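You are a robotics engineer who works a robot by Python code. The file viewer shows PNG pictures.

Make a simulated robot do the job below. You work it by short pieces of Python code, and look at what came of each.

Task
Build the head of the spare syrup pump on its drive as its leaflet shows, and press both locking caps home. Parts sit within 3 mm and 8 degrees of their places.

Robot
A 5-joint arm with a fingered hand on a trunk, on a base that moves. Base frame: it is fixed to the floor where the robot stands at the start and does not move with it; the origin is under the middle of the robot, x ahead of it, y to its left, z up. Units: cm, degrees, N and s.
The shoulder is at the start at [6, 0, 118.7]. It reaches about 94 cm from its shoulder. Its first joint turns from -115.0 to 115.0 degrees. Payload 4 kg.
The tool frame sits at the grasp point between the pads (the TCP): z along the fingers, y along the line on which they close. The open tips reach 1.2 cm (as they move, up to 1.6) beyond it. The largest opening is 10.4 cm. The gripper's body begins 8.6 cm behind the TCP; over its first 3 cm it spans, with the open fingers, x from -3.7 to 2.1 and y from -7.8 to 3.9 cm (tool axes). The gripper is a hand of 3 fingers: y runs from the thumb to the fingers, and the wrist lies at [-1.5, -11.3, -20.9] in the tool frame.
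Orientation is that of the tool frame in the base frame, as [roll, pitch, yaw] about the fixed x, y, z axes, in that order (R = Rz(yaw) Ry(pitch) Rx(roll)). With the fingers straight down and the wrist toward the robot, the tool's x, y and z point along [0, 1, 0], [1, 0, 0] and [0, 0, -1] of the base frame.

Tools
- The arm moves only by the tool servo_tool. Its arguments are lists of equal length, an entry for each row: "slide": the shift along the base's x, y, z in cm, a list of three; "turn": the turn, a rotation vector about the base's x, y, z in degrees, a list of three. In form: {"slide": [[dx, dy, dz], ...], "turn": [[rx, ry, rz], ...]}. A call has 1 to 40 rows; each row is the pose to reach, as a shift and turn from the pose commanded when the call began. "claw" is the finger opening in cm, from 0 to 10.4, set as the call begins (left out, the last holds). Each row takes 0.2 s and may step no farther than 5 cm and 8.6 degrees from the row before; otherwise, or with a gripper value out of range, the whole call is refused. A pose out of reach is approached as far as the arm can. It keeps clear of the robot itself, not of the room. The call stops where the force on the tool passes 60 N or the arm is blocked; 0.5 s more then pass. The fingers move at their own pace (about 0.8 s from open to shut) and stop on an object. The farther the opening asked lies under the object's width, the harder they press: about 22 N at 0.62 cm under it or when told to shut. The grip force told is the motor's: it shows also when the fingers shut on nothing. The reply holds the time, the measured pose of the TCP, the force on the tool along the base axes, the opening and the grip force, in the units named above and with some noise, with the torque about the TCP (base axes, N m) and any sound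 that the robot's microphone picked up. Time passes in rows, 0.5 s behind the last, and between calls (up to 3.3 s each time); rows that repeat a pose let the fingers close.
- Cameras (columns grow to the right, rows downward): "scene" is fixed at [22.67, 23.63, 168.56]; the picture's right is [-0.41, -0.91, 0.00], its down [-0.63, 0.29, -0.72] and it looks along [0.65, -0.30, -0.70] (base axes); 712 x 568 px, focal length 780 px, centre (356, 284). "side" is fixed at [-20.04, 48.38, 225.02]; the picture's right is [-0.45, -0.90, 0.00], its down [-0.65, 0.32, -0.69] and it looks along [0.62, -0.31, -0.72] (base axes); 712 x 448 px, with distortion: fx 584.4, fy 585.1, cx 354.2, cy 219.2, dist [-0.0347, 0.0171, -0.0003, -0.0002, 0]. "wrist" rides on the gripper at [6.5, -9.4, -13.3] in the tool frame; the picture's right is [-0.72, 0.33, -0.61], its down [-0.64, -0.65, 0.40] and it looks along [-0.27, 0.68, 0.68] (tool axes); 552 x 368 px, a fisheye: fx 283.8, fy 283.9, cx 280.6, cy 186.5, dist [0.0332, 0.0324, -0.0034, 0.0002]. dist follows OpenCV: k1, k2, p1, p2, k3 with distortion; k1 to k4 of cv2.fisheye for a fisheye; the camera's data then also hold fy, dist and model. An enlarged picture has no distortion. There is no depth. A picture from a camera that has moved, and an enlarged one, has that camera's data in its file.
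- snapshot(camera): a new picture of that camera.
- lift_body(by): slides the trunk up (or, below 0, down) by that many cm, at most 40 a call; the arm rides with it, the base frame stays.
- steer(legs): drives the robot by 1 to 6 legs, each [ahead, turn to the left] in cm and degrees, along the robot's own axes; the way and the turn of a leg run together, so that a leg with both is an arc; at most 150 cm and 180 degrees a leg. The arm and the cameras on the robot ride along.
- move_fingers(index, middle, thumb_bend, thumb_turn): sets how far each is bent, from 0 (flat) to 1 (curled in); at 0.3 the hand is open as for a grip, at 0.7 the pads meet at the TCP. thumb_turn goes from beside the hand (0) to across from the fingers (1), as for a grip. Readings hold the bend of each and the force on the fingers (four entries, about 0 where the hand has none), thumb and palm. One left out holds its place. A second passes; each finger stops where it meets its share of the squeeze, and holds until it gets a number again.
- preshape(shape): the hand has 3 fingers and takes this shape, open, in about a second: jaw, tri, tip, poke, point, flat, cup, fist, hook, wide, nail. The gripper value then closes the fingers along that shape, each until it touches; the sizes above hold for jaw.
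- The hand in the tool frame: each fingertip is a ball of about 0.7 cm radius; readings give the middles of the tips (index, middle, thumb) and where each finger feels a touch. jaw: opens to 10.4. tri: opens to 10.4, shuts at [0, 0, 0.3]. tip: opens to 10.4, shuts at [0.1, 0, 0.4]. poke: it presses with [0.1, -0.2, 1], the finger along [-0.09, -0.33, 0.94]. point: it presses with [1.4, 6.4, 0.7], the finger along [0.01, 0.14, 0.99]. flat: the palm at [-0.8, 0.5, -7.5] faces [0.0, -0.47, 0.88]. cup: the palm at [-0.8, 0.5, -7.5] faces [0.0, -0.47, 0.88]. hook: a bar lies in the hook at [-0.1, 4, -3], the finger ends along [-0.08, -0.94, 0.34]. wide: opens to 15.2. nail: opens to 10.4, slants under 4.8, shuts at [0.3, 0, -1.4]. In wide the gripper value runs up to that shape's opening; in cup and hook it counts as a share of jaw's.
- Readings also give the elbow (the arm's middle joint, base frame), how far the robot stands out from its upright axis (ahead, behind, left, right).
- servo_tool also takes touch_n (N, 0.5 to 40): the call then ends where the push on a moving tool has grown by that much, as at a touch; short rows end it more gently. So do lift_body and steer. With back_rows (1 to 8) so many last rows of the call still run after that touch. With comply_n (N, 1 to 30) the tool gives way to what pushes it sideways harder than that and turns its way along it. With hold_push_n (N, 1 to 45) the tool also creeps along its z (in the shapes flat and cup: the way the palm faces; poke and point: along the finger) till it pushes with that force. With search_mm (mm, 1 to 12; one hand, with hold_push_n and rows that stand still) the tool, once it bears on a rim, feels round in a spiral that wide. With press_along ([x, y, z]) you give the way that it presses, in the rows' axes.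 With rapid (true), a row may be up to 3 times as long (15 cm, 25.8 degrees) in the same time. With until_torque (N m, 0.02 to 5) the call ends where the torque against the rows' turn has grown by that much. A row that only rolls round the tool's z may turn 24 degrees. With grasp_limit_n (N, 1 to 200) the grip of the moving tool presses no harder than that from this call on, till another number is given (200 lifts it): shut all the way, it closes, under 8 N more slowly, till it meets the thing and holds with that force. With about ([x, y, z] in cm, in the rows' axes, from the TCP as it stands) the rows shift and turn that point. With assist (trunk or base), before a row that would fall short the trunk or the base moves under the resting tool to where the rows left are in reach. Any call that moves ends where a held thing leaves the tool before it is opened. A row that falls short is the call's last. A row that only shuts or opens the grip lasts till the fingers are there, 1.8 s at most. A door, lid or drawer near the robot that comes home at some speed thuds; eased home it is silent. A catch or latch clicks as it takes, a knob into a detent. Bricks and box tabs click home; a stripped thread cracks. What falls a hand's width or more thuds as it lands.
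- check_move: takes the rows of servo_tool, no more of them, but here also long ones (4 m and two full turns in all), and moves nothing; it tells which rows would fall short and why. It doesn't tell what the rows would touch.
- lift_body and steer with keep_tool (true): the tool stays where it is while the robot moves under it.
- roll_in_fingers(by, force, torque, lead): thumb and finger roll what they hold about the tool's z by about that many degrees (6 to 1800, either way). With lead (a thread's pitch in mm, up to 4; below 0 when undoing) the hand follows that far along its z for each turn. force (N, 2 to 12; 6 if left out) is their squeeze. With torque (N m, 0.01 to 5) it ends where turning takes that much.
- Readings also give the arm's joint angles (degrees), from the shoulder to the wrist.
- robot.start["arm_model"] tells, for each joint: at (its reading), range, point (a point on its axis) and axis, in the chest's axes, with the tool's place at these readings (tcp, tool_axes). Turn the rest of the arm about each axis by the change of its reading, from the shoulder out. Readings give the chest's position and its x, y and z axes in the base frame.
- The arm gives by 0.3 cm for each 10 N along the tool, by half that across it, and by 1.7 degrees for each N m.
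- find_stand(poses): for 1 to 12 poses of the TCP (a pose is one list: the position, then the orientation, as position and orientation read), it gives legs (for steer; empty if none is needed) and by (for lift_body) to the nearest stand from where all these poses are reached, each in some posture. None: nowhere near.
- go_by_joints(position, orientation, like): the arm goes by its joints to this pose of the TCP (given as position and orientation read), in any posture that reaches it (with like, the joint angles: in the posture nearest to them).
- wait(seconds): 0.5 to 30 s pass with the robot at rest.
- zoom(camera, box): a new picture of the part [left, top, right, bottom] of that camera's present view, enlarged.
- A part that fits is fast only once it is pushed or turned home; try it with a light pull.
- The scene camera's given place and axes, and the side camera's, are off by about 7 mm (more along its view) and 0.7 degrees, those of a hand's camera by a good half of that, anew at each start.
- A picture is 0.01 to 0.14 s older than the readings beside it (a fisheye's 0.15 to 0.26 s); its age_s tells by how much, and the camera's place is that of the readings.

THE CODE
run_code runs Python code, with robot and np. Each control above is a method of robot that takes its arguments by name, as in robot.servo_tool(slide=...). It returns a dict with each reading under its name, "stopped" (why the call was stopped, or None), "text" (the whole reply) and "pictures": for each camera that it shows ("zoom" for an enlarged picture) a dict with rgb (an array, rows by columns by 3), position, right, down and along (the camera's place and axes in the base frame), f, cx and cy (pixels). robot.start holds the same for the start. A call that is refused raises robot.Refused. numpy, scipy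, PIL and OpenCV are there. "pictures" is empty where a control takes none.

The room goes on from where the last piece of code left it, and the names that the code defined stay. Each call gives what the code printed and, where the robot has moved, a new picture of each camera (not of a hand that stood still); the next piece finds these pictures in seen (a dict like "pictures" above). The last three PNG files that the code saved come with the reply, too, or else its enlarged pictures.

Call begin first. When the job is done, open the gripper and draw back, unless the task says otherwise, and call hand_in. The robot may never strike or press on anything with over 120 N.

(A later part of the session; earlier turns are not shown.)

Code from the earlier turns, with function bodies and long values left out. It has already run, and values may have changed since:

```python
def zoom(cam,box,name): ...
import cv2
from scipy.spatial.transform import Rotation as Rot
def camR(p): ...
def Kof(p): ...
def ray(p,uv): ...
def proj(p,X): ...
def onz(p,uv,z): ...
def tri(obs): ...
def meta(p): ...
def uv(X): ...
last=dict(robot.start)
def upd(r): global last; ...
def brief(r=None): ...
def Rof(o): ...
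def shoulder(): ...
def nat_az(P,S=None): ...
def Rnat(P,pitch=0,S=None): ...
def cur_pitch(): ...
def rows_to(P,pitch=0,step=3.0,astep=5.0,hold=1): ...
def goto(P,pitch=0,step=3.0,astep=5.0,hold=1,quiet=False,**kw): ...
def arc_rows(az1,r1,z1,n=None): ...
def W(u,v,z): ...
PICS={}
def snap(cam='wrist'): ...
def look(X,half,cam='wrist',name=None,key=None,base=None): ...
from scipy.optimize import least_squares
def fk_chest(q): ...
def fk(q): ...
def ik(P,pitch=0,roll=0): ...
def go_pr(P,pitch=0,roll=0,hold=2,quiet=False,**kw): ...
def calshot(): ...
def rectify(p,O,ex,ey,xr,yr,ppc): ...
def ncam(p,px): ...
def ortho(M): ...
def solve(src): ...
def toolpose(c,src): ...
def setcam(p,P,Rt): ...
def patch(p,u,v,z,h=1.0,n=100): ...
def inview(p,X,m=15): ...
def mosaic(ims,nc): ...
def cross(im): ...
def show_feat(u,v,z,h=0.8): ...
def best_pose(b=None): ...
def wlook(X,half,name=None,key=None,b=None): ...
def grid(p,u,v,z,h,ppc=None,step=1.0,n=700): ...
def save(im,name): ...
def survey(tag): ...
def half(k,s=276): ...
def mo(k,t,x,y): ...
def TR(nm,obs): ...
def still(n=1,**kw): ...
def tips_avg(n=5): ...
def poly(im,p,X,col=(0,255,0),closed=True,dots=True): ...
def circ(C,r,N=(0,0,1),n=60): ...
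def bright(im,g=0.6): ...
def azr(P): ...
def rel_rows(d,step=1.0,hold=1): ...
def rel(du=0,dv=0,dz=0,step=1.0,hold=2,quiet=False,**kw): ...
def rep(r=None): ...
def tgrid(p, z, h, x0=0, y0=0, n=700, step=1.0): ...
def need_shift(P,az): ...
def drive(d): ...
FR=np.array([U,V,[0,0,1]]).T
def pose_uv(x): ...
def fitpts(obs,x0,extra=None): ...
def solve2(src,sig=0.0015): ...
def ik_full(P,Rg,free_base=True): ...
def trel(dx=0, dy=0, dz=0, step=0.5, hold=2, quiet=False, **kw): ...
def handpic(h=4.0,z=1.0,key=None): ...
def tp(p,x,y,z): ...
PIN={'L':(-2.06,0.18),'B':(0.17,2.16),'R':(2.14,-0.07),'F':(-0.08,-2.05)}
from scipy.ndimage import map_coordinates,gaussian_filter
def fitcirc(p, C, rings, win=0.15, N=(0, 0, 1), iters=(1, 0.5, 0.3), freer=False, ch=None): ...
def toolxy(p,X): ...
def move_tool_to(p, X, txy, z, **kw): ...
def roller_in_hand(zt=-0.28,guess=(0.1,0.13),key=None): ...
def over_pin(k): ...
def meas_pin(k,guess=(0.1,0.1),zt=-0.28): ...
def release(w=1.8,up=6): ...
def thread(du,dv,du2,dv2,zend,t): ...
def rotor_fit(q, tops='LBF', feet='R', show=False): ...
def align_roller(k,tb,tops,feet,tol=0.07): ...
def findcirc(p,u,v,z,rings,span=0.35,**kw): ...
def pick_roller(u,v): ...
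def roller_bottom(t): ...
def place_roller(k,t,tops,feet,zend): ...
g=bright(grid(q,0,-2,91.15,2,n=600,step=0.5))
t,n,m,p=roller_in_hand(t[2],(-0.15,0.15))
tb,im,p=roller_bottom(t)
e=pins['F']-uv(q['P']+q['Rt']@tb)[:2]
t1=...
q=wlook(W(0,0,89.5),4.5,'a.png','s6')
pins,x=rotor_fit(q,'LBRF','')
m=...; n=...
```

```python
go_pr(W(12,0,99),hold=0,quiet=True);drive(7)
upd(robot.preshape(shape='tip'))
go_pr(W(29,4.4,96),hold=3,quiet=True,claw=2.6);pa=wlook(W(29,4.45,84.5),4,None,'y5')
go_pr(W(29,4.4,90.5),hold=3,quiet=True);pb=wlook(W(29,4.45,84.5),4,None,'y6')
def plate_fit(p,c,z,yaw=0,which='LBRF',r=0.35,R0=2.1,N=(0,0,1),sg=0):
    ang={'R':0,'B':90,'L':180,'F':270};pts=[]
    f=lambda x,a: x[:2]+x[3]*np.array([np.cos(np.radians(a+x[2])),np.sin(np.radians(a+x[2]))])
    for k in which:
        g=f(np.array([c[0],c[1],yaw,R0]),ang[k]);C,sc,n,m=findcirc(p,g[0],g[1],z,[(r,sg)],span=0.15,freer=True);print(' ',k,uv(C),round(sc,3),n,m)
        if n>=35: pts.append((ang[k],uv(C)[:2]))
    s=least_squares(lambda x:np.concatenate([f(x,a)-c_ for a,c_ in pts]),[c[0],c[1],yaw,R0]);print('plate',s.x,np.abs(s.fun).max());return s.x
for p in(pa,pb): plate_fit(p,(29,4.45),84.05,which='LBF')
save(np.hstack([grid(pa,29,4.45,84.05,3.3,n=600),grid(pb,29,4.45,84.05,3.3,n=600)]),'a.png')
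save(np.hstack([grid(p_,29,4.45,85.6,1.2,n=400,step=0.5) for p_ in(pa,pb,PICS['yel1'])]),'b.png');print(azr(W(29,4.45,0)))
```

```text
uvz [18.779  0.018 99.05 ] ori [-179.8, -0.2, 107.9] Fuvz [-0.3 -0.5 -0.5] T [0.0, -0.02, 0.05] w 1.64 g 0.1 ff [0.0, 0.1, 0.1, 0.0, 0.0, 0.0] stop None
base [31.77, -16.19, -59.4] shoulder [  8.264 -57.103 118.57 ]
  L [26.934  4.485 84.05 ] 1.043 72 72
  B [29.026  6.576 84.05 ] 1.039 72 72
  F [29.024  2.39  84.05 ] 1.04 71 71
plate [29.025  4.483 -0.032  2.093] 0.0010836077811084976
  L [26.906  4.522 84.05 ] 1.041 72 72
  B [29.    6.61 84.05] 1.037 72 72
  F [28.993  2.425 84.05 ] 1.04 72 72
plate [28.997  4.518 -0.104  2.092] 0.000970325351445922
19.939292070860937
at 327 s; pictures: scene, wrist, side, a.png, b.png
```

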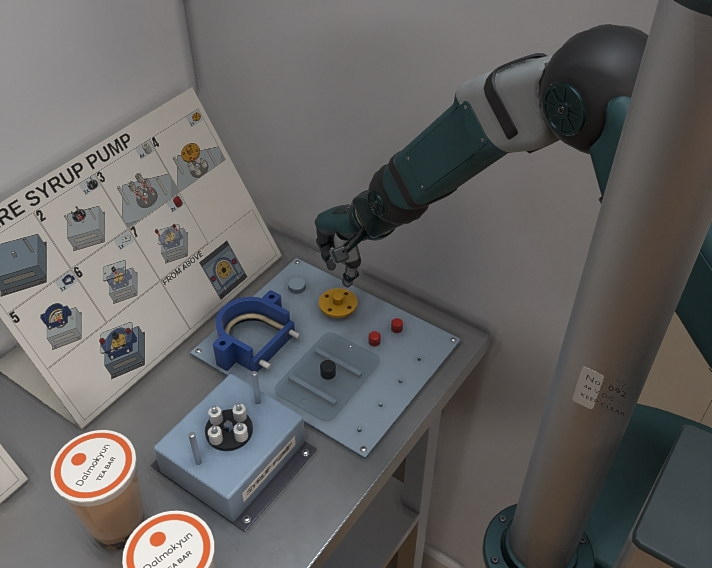

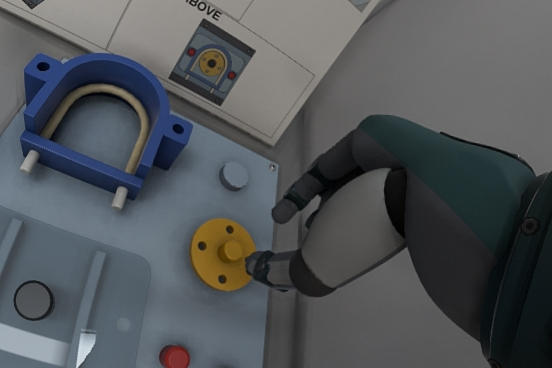

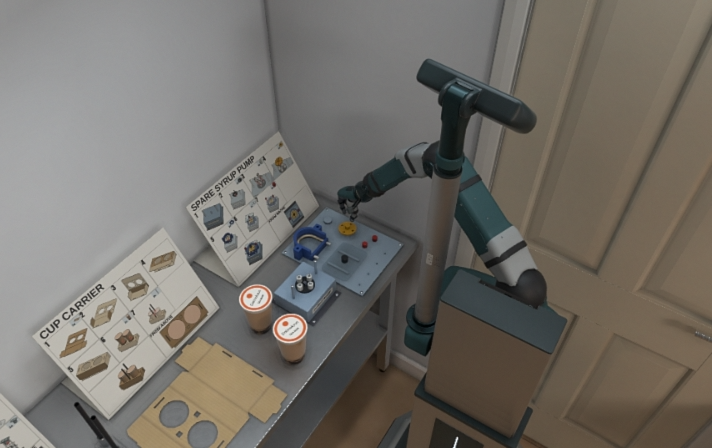

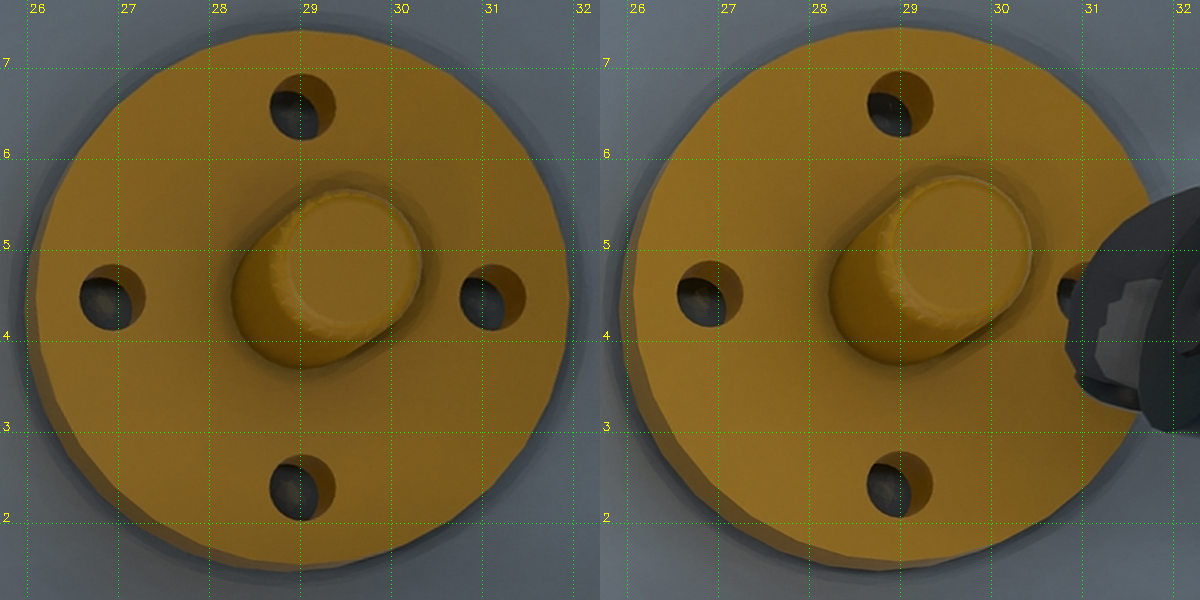

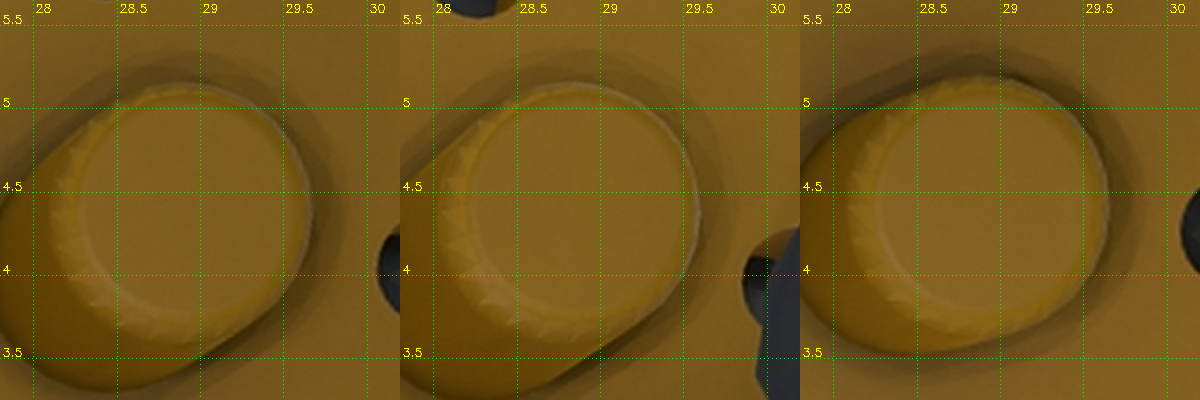

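```python
def quiet_plate(p,c,z,yaw,which,r=0.365):
    ang={'R':0,'B':90,'L':180,'F':270};pts=[]
    f=lambda x,a: x[:2]+x[3]*np.array([np.cos(np.radians(a+x[2])),np.sin(np.radians(a+x[2]))])
    for k in which:
        g=f(np.array([c[0],c[1],yaw,2.1]),ang[k]);C,sc,n,m=findcirc(p,g[0],g[1],z,[(r,0)],span=0.2)
        if n>=30: pts.append((ang[k],uv(C)[:2]))
    if len(pts)==1:
        x=np.array([0,0,yaw,2.1]);x[:2]=pts[0][1]-f(x,pts[0][0]);print('plate(1)',x);return x
    s=least_squares(lambda x:np.concatenate([f(x,a)-c_ for a,c_ in pts]),[c[0],c[1],yaw,2.1]);print('plate',s.x,len(pts),np.abs(s.fun).max().round(3));return s.x
Yc=W(28.98,4.5,84.0)
move_tool_to(pb,Yc,(0,0),87.3,step=1,hold=0,quiet=True);r=rel(0,0,-2.05,step=0.3,touch_n=3.5)
for i in range(3):
    p=handpic(4,1.2);x=quiet_plate(p,(29,4.5),84.0,0,'LBF');t=toolxy(p,W(x[0],x[1],84.0));print(t)
    if np.hypot(t[0],t[1]+0.03)<0.08 or i==2: break
    move_tool_to(p,W(x[0],x[1],84.0),(0,-0.03),85.22,hold=3,quiet=True)
save(bright(p['rgb']),'a.png')
```

```text
uvz [29.056  4.568 85.52 ] ori [-179.8, 0.0, 100.2] Fuvz [ 1.3  0.7 -0.9] T [-0.02, 0.01, -0.02] w 2.91 g 0.0 ff [0.0, 0.0, 0.0, 0.1, 0.0, 0.0] stop None
    | mean force: [0.11, -0.1, -0.52]
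plate [29.044  4.602 -0.089  2.051] 3 0.047
[ 0.    -0.002  1.505]
at 330 s; pictures: scene, wrist, side, a.png
```

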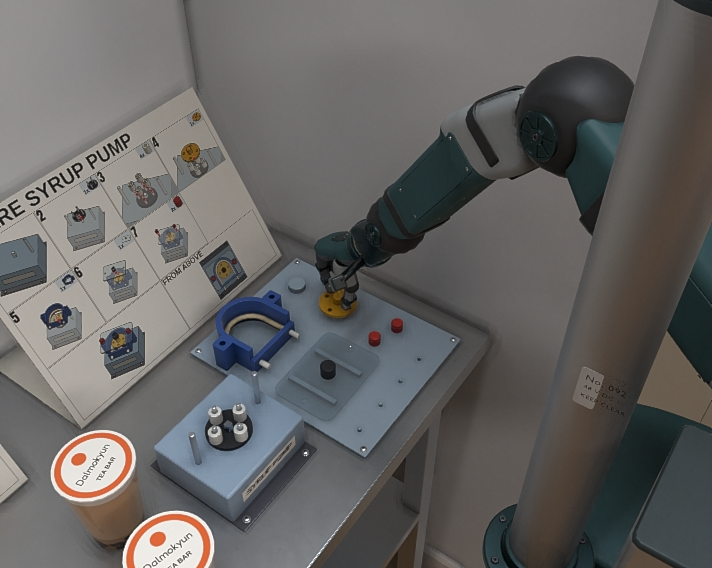

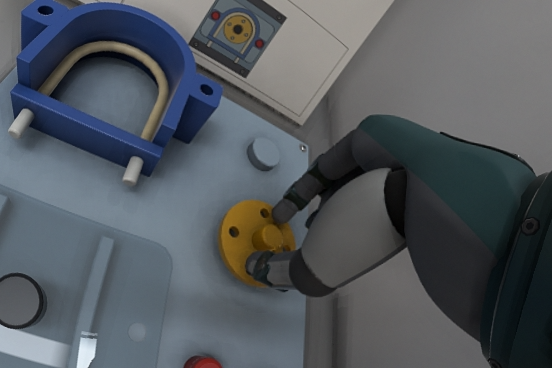

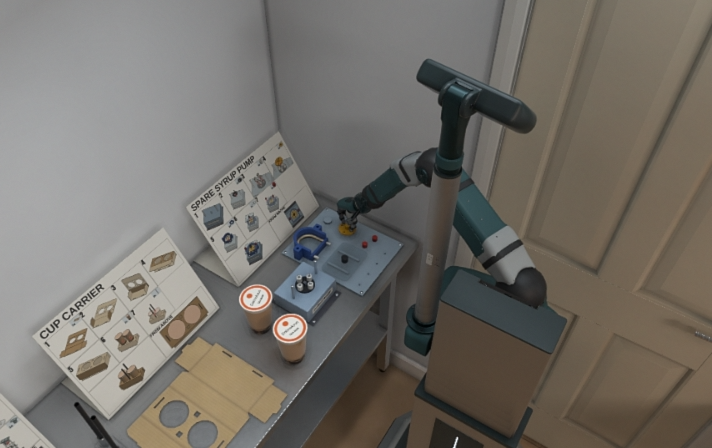

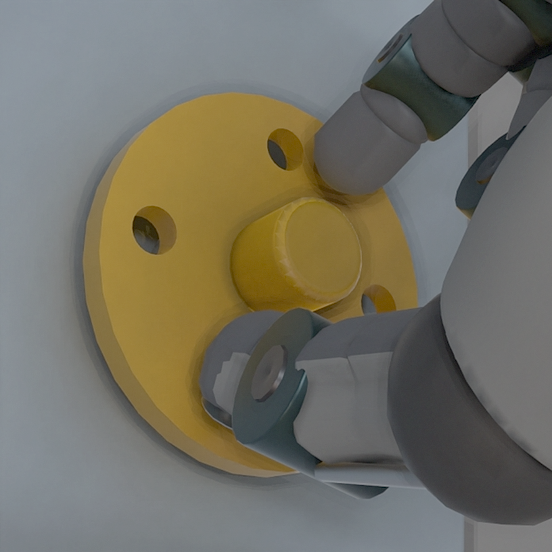

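```python
rel(0,0,-0.27,step=0.1,touch_n=3.5)
for i in range(3):
    p=handpic(4,1.2);x=quiet_plate(p,(29,4.5),84.0,0,'LB');t=toolxy(p,W(x[0],x[1],84.0));print(t)
    if np.hypot(t[0],t[1]+0.03)<0.09 or i==2: break
    move_tool_to(p,W(x[0],x[1],84.0),(0,-0.03),p['P'][2],hold=3,quiet=True)
i0=p['rgb'];YZ=t[2]
r=still(6,claw=0,grasp_limit_n=5);rep();print(r['fingertips'])
rel(0,0,0.6,step=0.3)
p=handpic(4,1.2,key='y7');c=uv(p['P']);x=quiet_plate(p,c[:2],c[2]-YZ,0,'LB');print(toolxy(p,W(x[0],x[1],c[2]-YZ)))
save(bright(np.hstack([i0,p['rgb']])),'a.png');save(tgrid(p,YZ,3.3,n=600),'b.png')
```

```text
uvz [28.934  4.477 85.22 ] ori [-179.8, 0.0, 100.2] Fuvz [-0.1 -0.8  2.7] T [0.01, 0.05, -0.01] w 2.57 g 2.9 ff [0.4, 0.0, 0.0, 0.0, 1.9, 0.0] stop None
    | mean force: [-0.12, -0.12, 1.87]
    | touch: [[0.31, 1.73, 1.07], -, [0.37, -2.02, 1.13]]
plate [29.022  4.517 -0.115  2.107] 2 0.0
[-0.073 -0.013  1.211]
uvz [28.94   4.508 85.24 ] ori [-179.9, 0.0, 100.2] Fuvz [0.4 0.6 3.2] T [0.01, -0.06, 0.0] w 1.86 g 5.3 ff [4.9, 0.1, 0.0, 0.0, 2.2, 0.1] stop None
    | mean force: [-0.28, 0.34, 1.99]
    | touch: [[0.11, 1.09, 0.73], -, [-0.01, -0.76, 0.22]]
[[0.0, 1.33, 0.33], [-0.84, -0.26, -5.74], [0.0, -1.5, 0.17]]
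uvz [29.072  4.535 85.76 ] ori [-179.8, 0.0, 100.2] Fuvz [-0.1 -0.1 -0.4] T [0.02, 0.02, -0.03] w 1.84 g 4.7 ff [2.5, 0.0, 0.1, 0.0, 2.6, 0.1] stop None
    | mean force: [0.01, -0.18, -0.01]
    | touch: [[0.03, 0.84, 0.3], -, [-0.01, -0.84, 0.26]]
plate [29.089  4.474 -0.803  2.059] 2 0.0
[-0.038 -0.077  1.211]
at 335 s; pictures: scene, wrist, side, a.png, b.png
```

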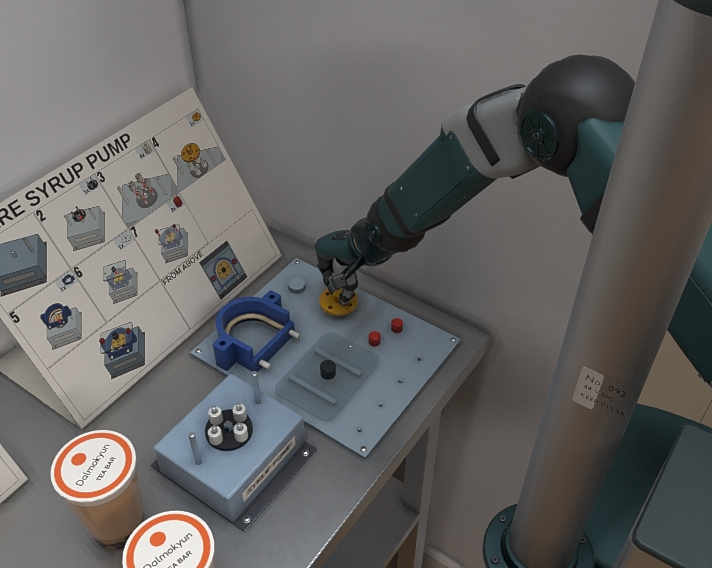

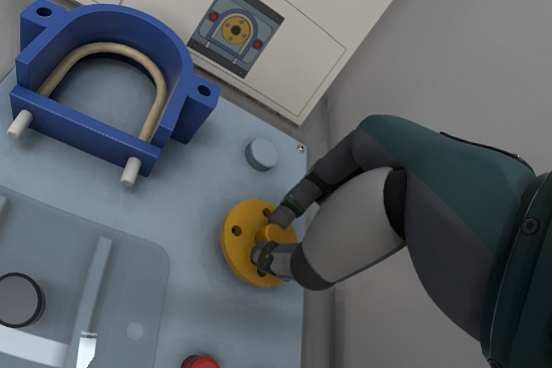

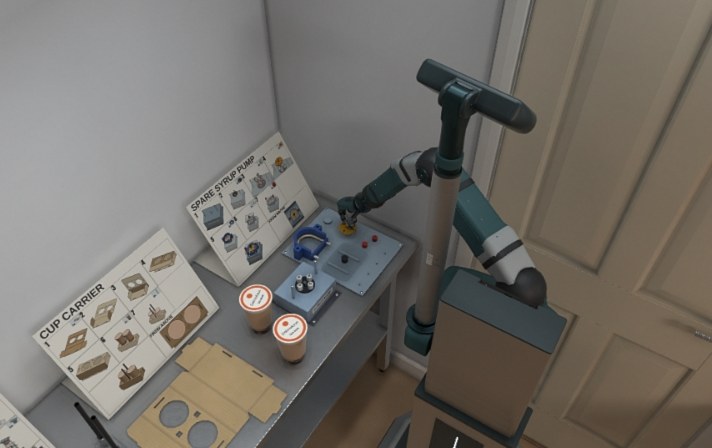

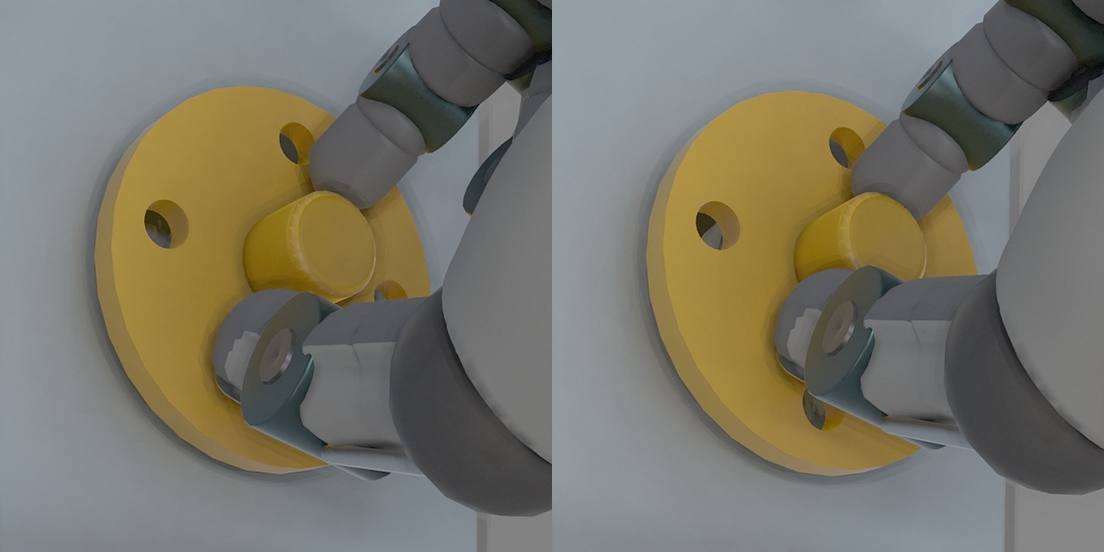

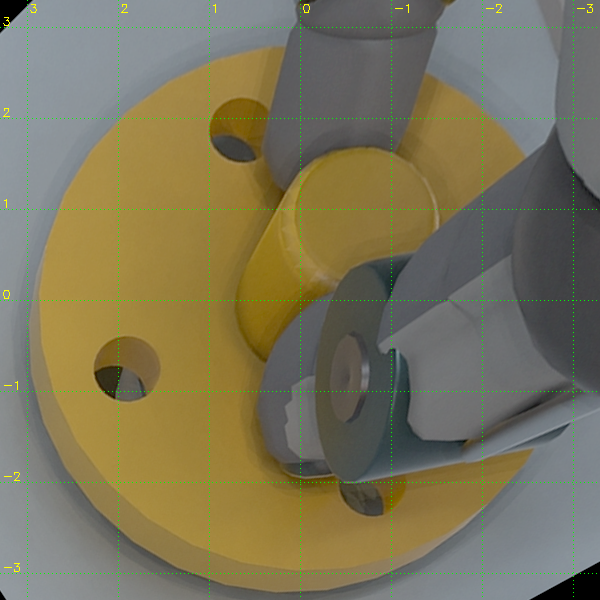

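```python
def arc(c,r,a0=0,a1=360,da=5,sg=0):
    t=np.radians(np.arange(a0,a1,da));X=np.array(c,float)+r*np.c_[np.cos(t),np.sin(t),0*t];Tn=np.c_[-np.sin(t),np.cos(t),0*t];return X,Tn
def line(a,b,n=15):
    a=np.array(a,float);b=np.array(b,float);s=np.linspace(0,1,n)[:,None];d=(b-a)/np.linalg.norm(b-a);return a+(b-a)*s,np.tile(d,(n,1))
def fitmodel(ps,parts,x0,wins=(0.15,0.08,0.04,0.03),prior=None,free=(0,1,2,3,4,5),verbose=True):
    if isinstance(ps,dict): ps=[ps]
    X=np.vstack([a for a,b in parts]);Tn=np.vstack([b for a,b in parts]);x=np.array(x0,float);free=list(free)
    G=[gaussian_filter(p['rgb'].astype(float),(1,1,0)) for p in ps]
    for w in wins:
        data=[];o,M=pose_uv(x)
        for p,g in zip(ps,G):
            Xw=o+X@M.T;u=proj(p,Xw);u2=proj(p,Xw+0.01*Tn@M.T);t=u2-u;t/=np.linalg.norm(t,axis=1)[:,None];nn=np.c_[t[:,1],-t[:,0]]
            ppc=p['f']/((Xw-p['position'])@p['along']);s=np.linspace(-w,w,31)
            S=u[:,None,:]+nn[:,None,:]*(s[None,:]*ppc[:,None])[...,None]
            v=np.stack([map_coordinates(g[...,c],[S[...,1],S[...,0]],order=1,mode='nearest') for c in range(3)],-1)
            d=np.linalg.norm(np.gradient(v,axis=1),axis=2)/(2*w/30*ppc[:,None]);j=d[:,1:-1].argmax(1)+1;ii=np.arange(len(X))
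            ok=(d[ii,j]>1.0)&(j>1)&(j<29)&(u[:,0]>3)&(u[:,1]>3)&(u[:,0]<g.shape[1]-3)&(u[:,1]<g.shape[0]-3)
            data.append((p,X[ok],S[ii,j][ok],nn[ok],ppc[ok]))
        def res(y):
            xx=x.copy();xx[free]=y;o,M=pose_uv(xx)
            out=[((proj(p,o+Xm@M.T)-Sx)*nn).sum(1)/ppc for p,Xm,Sx,nn,ppc in data]
            if prior is not None: out.append((xx-np.array(prior[0]))/np.array(prior[1])*0.01)
            return np.concatenate(out)
        so=least_squares(res,x[free],loss='cauchy',f_scale=0.012);x[free]=so.x
    if verbose: print('fit',x,'inliers',int((np.abs(so.fun)<0.02).sum()),'of',len(X)*len(ps))
    return x
def drawmodel(p,parts,x,im=None,col=(0,255,0)):
    im=bright(p['rgb']) if im is None else im;o,M=pose_uv(x);poly(im,p,o+np.vstack([a for a,b in parts])@M.T,col);return im
YH=[arc((2.1*np.cos(a),2.1*np.sin(a),0),0.365,da=10) for a in np.radians([0,90,180,270])]
# calibrate model on the resting pictures
x0=fitmodel(PICS['y5'],YH,[29,4.5,84,0,0,0],free=(0,1,2,5));o_,M_=pose_uv(x0)
for nm,z,r,a0,a1 in[('rim',0,2.92,0,360),('knob',1.3,0.77,-30,120),('rimbot',-0.45,2.92,170,280)]:
    C,sc,n,m=fitcirc(PICS['y5'],o_+[0,0,z],[(r,0,a0,a1)],win=0.12,freer=True,ch=(1,0,-1));d=uv(C)-x0[:3];cam=uv(PICS['y5']['position'])-x0[:3]
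    print(nm,d,r*sc,n,m,'dz',-(d[:2]@cam[:2])/(cam[:2]@cam[:2])*cam[2])
rel(-1,-1,6,step=1.5,hold=2)
```

```text
fit [29.059  4.509 83.96   0.     0.    -0.021] inliers 144 of 144
rim [-0.002 -0.001  0.   ] 2.9401506484076925 72 72 dz -0.0037180529976446495
knob [-0.029 -0.024  1.3  ] 0.749692998038606 30 30 dz -0.0799436047851234
rimbot [-0.011 -0.009 -0.45 ] 2.9417154019274236 22 22 dz -0.030491620437114682
uvz [28.053  3.496 91.76 ] ori [-179.9, 0.1, 100.9] Fuvz [-0.1 -0.5 -0.3] T [0.0, 0.0, -0.01] w 1.84 g 5.0 ff [2.5, 0.0, 0.1, 0.0, 2.7, 0.0] stop None
    | mean force: [-0.28, 0.14, -0.31]
    | touch: [[0.03, 0.82, 0.3], -, [0.06, -0.77, 0.32]]
at 336 s; pictures: scene, wrist, side
```

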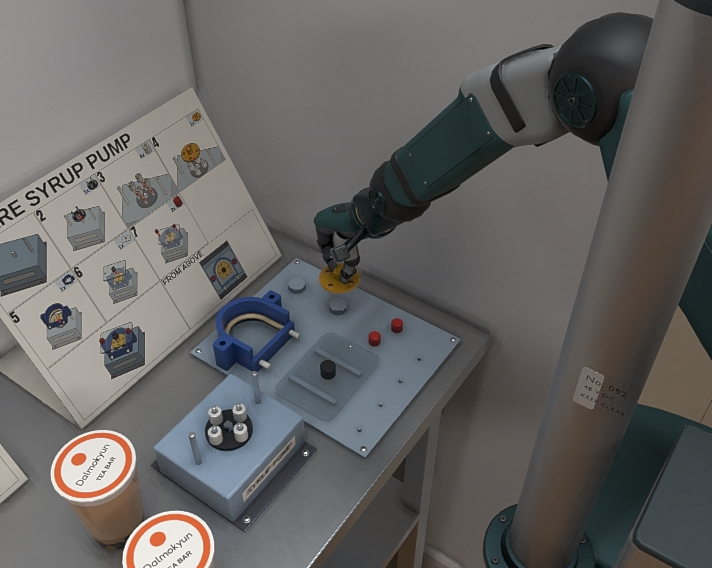

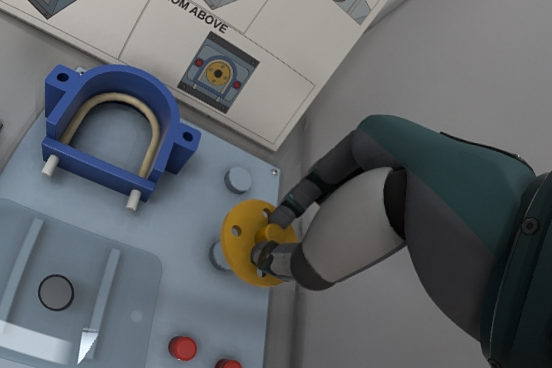

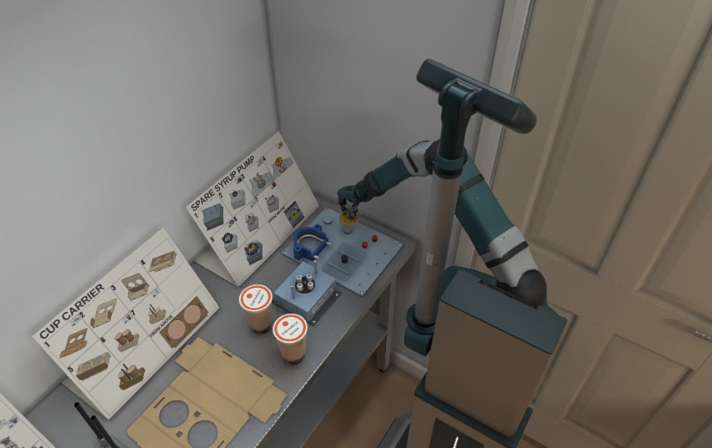

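```python
YM=[arc((-2.1,0,0),0.365,da=10),arc((0,2.1,0),0.365,40,270,da=10),arc((0,-2.1,0),0.365,170,290,da=10),arc((0,0,0),2.94,85,285,3),arc((0,0,-0.48),2.94,175,280,3),arc((0,0,1.22),0.75,0,120,6),arc((0,0,0),2.94,25,50,3)]
def to_x(p,t,Rm):
    X=p['P']+p['Rt']@t;return np.r_[uv(X),Rot.from_matrix(FR.T@p['Rt']@Rm).as_rotvec(degrees=True)]
def to_tool(p,x):
    o,M=pose_uv(x);return p['Rt'].T@(o-p['P']),p['Rt'].T@M
p=handpic(4,1.2,key='y8');c=uv(p['P'])
x=fitmodel(p,YM,[c[0]+0.03,c[1]-0.05,c[2]-1.25,0,0,0],wins=(0.2,0.12,0.06,0.03,0.03));YT,YR=to_tool(p,x);print(YT,azr(p['P']))
save(drawmodel(p,YM,x),'a.png')
az_need=azr(p['P'])+x[5]+1.8;print(az_need,need_shift(W(0,0,91),az_need))
```

```text
fit [28.091  3.477 90.521 -2.013 -0.164 -0.115] inliers 194 of 202
[-0.069 -0.079  1.185] 19.403048971437354
21.0878060934575 -28.830527506382673
at 336 s; pictures: a.png
```

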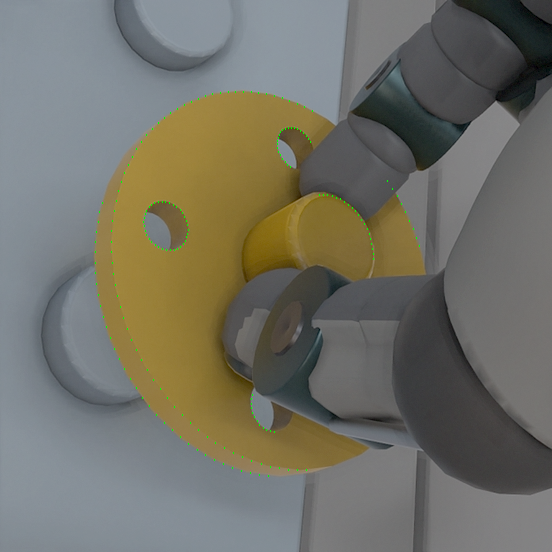

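```python
go_pr(W(29,3,99.5),hold=0,quiet=True)
drive(need_shift(W(0,0,91),az_need));print(azr(W(0,0,91)))
go_pr(W(1.5,1,99.5),pitch=1.9,hold=3)
p=handpic(4,1.2,key='y9');x=fitmodel(p,YM,to_x(p,YT,YR));YT,YR=to_tool(p,x);print(YT)
q=wlook(W(0,0,89.5),4.5,'a.png','s7')
```

```text
uvz [ 1.239  2.442 99.51 ] ori [180.0, 0.0, 99.6] Fuvz [-0.   0.7 -0.1] T [0.0, 0.03, -0.03] w 1.84 g 4.9 ff [2.5, 0.1, 0.1, 0.0, 2.6, 0.1] stop None
    | touch: [[0.02, 0.75, 0.33], -, [-0.05, -0.86, 0.3]]
base [17.68, 7.63, -59.1] shoulder [-19.56  -57.672 118.65 ]
20.145870555437078
t 342.5 pos [82.0, 13.71, 99.36] ori [178.1, 0.1, 99.1] F [-0.7, 0.5, 0.1] T [0.01, -0.01, -0.02] w 1.47 g 5.0 stop None
fit [ 1.503  0.947 98.133  1.796 -1.09  -2.225] inliers 197 of 202
[-0.029 -0.116  1.257]
at 343 s; pictures: scene, wrist, side, a.png
```

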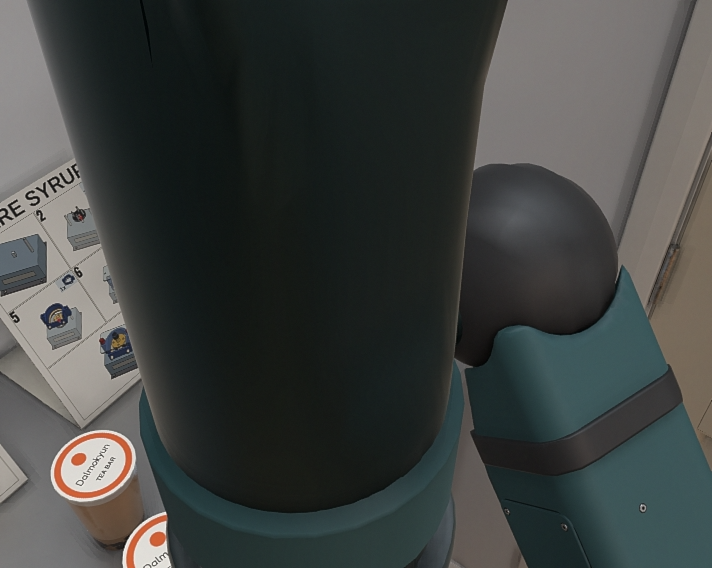

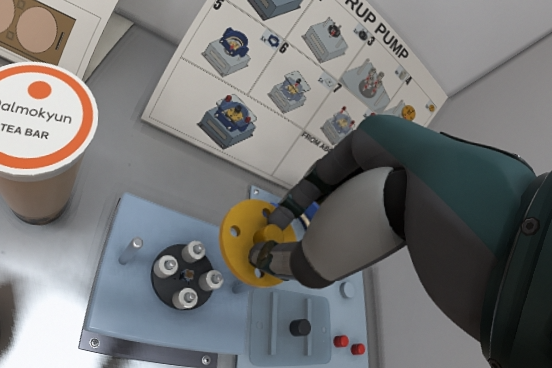

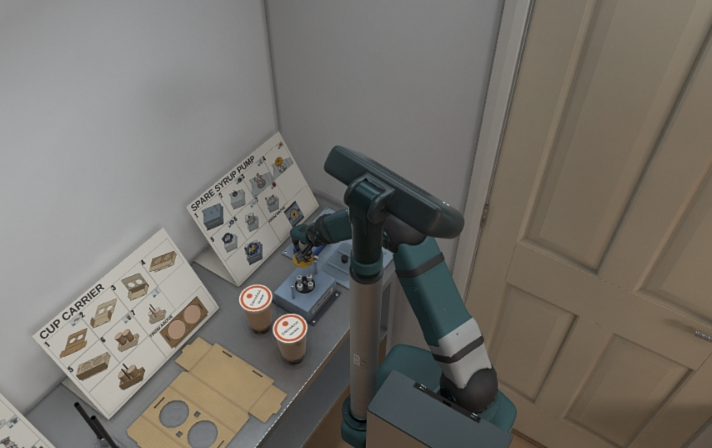

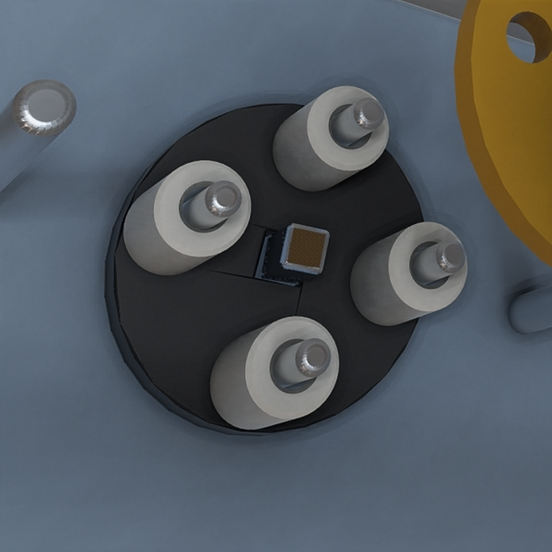

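```python
PINS=[arc((2.1*np.cos(a),2.1*np.sin(a),2.62),0.29,-40,140,10) for a in np.radians([0,90,180,270])]
RIM=[arc((0,0,0),2.94,200,250,2),arc((0,0,-0.57),2.94,190,255,2),arc((0,0,0),2.94,110,150,3),arc((0,0,0),2.94,300,335,3)]
xr=fitmodel(q,PINS,[0.08,0.03,88.5,0,0,-1.8],free=(0,1,5));xr2=fitmodel(q,RIM,[0.08,0.03,88.5,0,0,-1.8],free=(0,1))
xr3=fitmodel(q,PINS+RIM,[0.08,0.03,88.5,0,0,-1.8],free=(0,1,2,5))
def postL(q):
    C,sc,n,m=findcirc(q,-5.48,0,93.62,[(0.39,0,-50,170)],span=0.15);return uv(C)[:2],n
qq=wlook(W(-5.48,0,93.6),1.5);pl,n=postL(qq);print('post',pl,n,'pins rel post',xr[:2]-pl);PINREL=xr[:2]-pl;RYAW=xr[5]
save(np.hstack([drawmodel(q,PINS+RIM,xr3),bright(qq['rgb'])]),'a.png')
go_pr(W(0.1,0.1,97),pitch=0.2,hold=0,quiet=True);go_pr(W(0.1,0.15,93.4),pitch=0.2,hold=3,step=1)
def plate_err(save_to='b.png'):
    global YT,YR
    b=snap();p=wlook(np.array(last['position'])+[0,0,-2.3],4.8,b=b);x=fitmodel(p,YM,to_x(p,YT,YR));YT,YR=to_tool(p,x)
    qq=wlook(W(-5.48,0,93.6),1.5,b=b);pl,n=postL(qq)
    xr2=fitmodel(p,RIM[:2],[0.08,0.03,88.5,0,0,-1.8],free=(0,1),prior=([0.08,0.03,88.5,0,0,-1.8],[.3,.3,1,1,1,1]))
    o,M=pose_uv(x);bt=uv(o-0.48*M[:,2]);e=pl+PINREL-bt[:2]
    print('post',pl,n,'err by post',e,'by rim',xr2[:2]-bt[:2],'bottom z',bt[2].round(2),'yaw err',(RYAW-x[5]).round(2))
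    save(drawmodel(p,RIM[:2],xr2,drawmodel(p,YM,x),(255,0,0)),save_to);return e,xr2[:2]-bt[:2]
e,e2=plate_err()
```

```text
fit [ 0.112  0.06  88.5    0.     0.    -1.438] inliers 31 of 72
fit [-0.011  0.001 88.5    0.     0.    -1.8  ] inliers 76 of 84
fit [-0.022 -0.008 88.554  0.     0.    -1.617] inliers 141 of 156
post [-5.467  0.008] 42 pins rel post [5.579 0.052]
t 344.4 pos [80.58, 14.74, 93.24] ori [179.8, -0.2, 99.9] F [-1.0, 1.0, -0.4] T [-0.06, 0.0, -0.01] w 1.41 g 4.9 stop None
fit [-0.11   0.232 91.961 -0.803  0.277 -0.182] inliers 194 of 202
fit [-0.004 -0.068 88.5    0.     0.    -1.8  ] inliers 45 of 58
post [-5.463 -0.073] 40 err by post [ 0.227 -0.246] by rim [ 0.108 -0.294] bottom z 91.48 yaw err -1.26
at 344 s; pictures: scene, wrist, side, a.png, b.png
```

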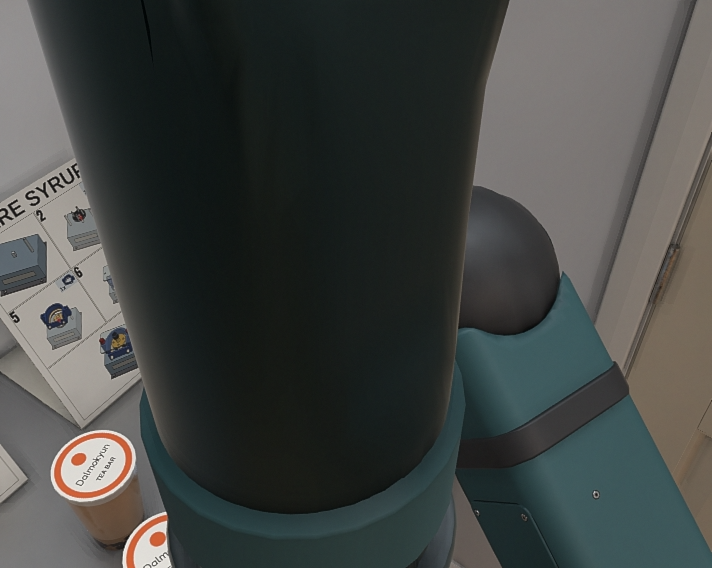

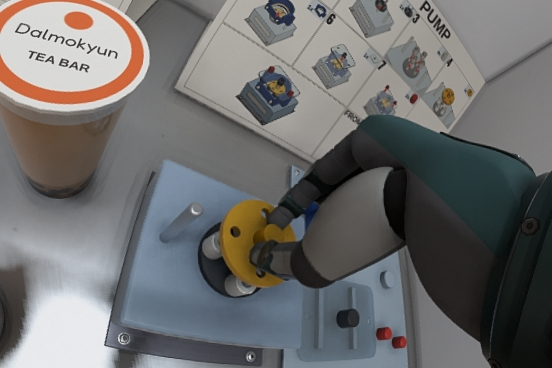

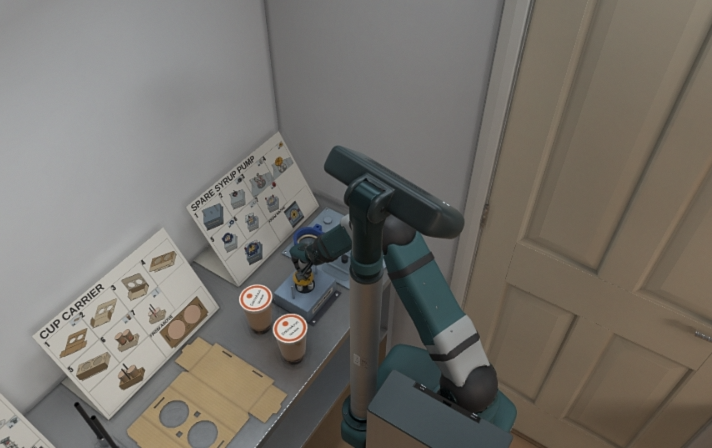

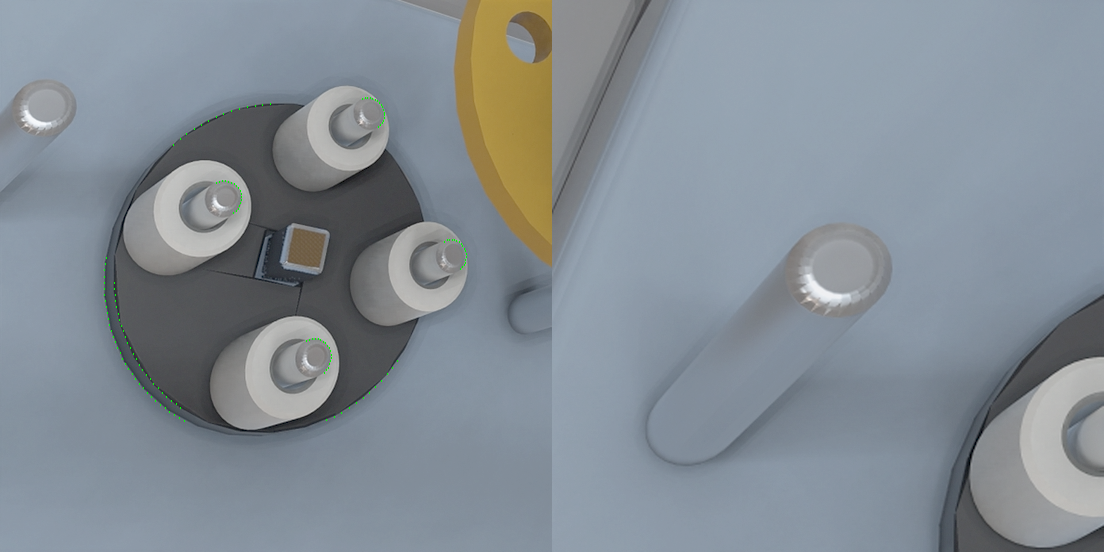

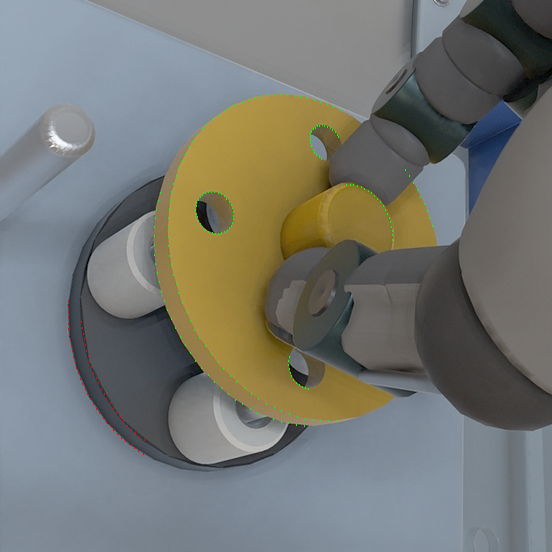

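```python
PINREL=np.array([5.465,0.0]);RYAW=-1.6;e=np.array([0.11,-0.3])
for i in range(4):
    rel(e[0],e[1],0,hold=3,quiet=True);e,e2=plate_err();e=(e+e2)/2
    if np.hypot(*e)<0.06: break
if np.hypot(*e)<0.08:
    r=rel(0,0,-0.75,step=0.08,touch_n=3);e,e2=plate_err('a.png')
```

```text
fit [-0.021  0.003 92.155  0.797 -0.733 -3.007] inliers 193 of 202
fit [ 0.044  0.027 88.5    0.     0.    -1.8  ] inliers 47 of 58
post [-5.415  0.035] 39 err by post [0.065 0.026] by rim [0.059 0.018] bottom z 91.67 yaw err 1.41
fit [ 0.036 -0.008 92.211  0.792 -0.909 -3.114] inliers 197 of 202
fit [ 0.006 -0.075 88.5    0.     0.    -1.8  ] inliers 47 of 58
post [-5.458 -0.064] 41 err by post [-0.037 -0.063] by rim [-0.038 -0.074] bottom z 91.73 yaw err 1.51
fit [ 0.037 -0.006 92.212  0.817 -0.923 -3.11 ] inliers 194 of 202
fit [ 0.007 -0.076 88.5    0.     0.    -1.8  ] inliers 47 of 58
post [-5.457 -0.063] 41 err by post [-0.038 -0.064] by rim [-0.038 -0.076] bottom z 91.73 yaw err 1.51
fit [-0.034 -0.096 92.206 -0.18  -0.653 -0.295] inliers 194 of 202
fit [-0.     0.028 88.5    0.     0.    -1.8  ] inliers 46 of 58
post [-5.469  0.046] 41 err by post [0.025 0.143] by rim [0.028 0.125] bottom z 91.73 yaw err -1.31
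at 348 s; pictures: scene, wrist, side, b.png
```

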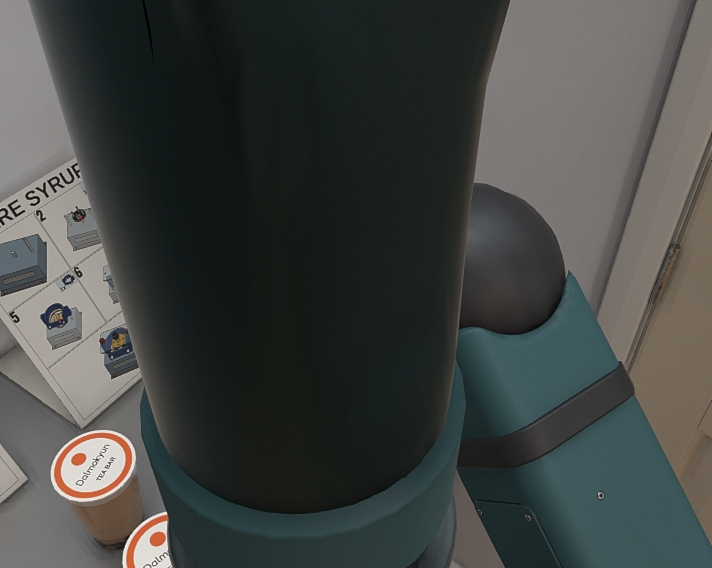

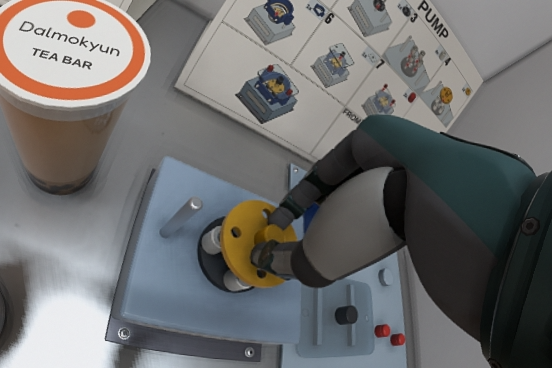

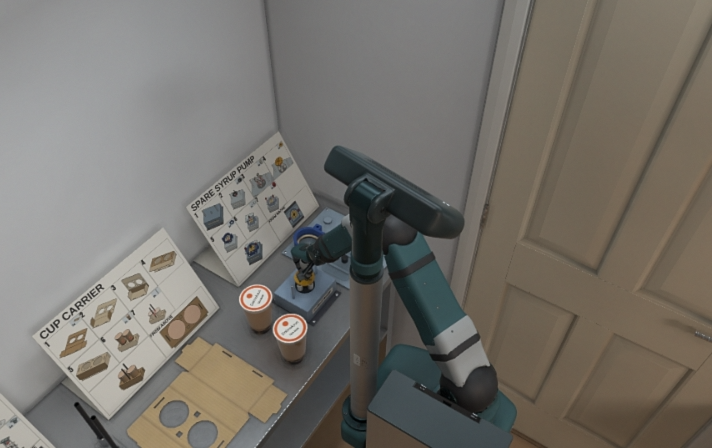

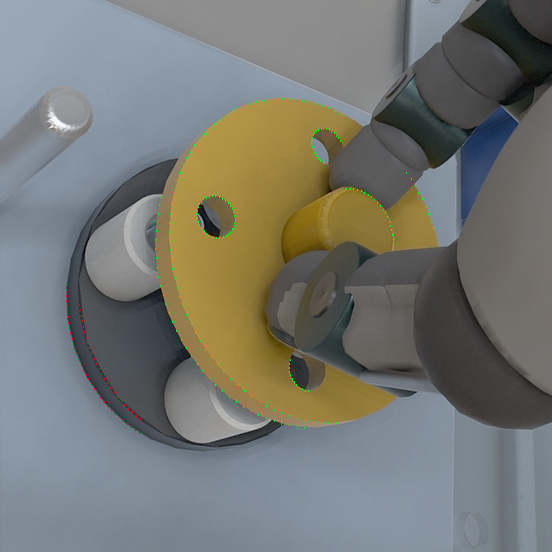

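```python
rel(0.01,0.07,-0.3,hold=3,quiet=True);e,e2=plate_err();e=(e+e2)/2
if np.hypot(*e)<0.11:
    r=rel(e[0]*0.3,e[1]*0.3,-0.55,step=0.07,touch_n=3);e,e2=plate_err('a.png')
```

```text
fit [-0.01  -0.061 91.805 -0.288 -0.616 -0.055] inliers 194 of 202
fit [ 0.04  -0.057 88.5    0.     0.    -1.8  ] inliers 46 of 58
post [-5.414 -0.063] 42 err by post [0.056 0.   ] by rim [0.045 0.007] bottom z 91.33 yaw err -1.54
uvz [-0.063  0.076 92.85 ] ori [179.8, -0.3, 99.9] Fuvz [0.6 0.4 0.1] T [0.05, -0.01, 0.01] w 1.49 g 4.4 ff [4.3, 0.1, 0.0, 0.0, 4.4, 0.0] stop None
    | mean force: [0.07, 0.17, -0.14]
    | touch: [[-0.05, 0.77, 0.29], -, [0.02, -0.79, 0.31]]
fit [-0.02  -0.069 91.508 -1.127 -0.019 -1.401] inliers 188 of 202
fit [ 0.044 -0.018 88.5    0.     0.    -1.8  ] inliers 45 of 58
post [-5.417  0.023] 39 err by post [0.068 0.102] by rim [0.064 0.061] bottom z 91.03 yaw err -0.2
at 351 s; pictures: scene, wrist, side, b.png, a.png
```

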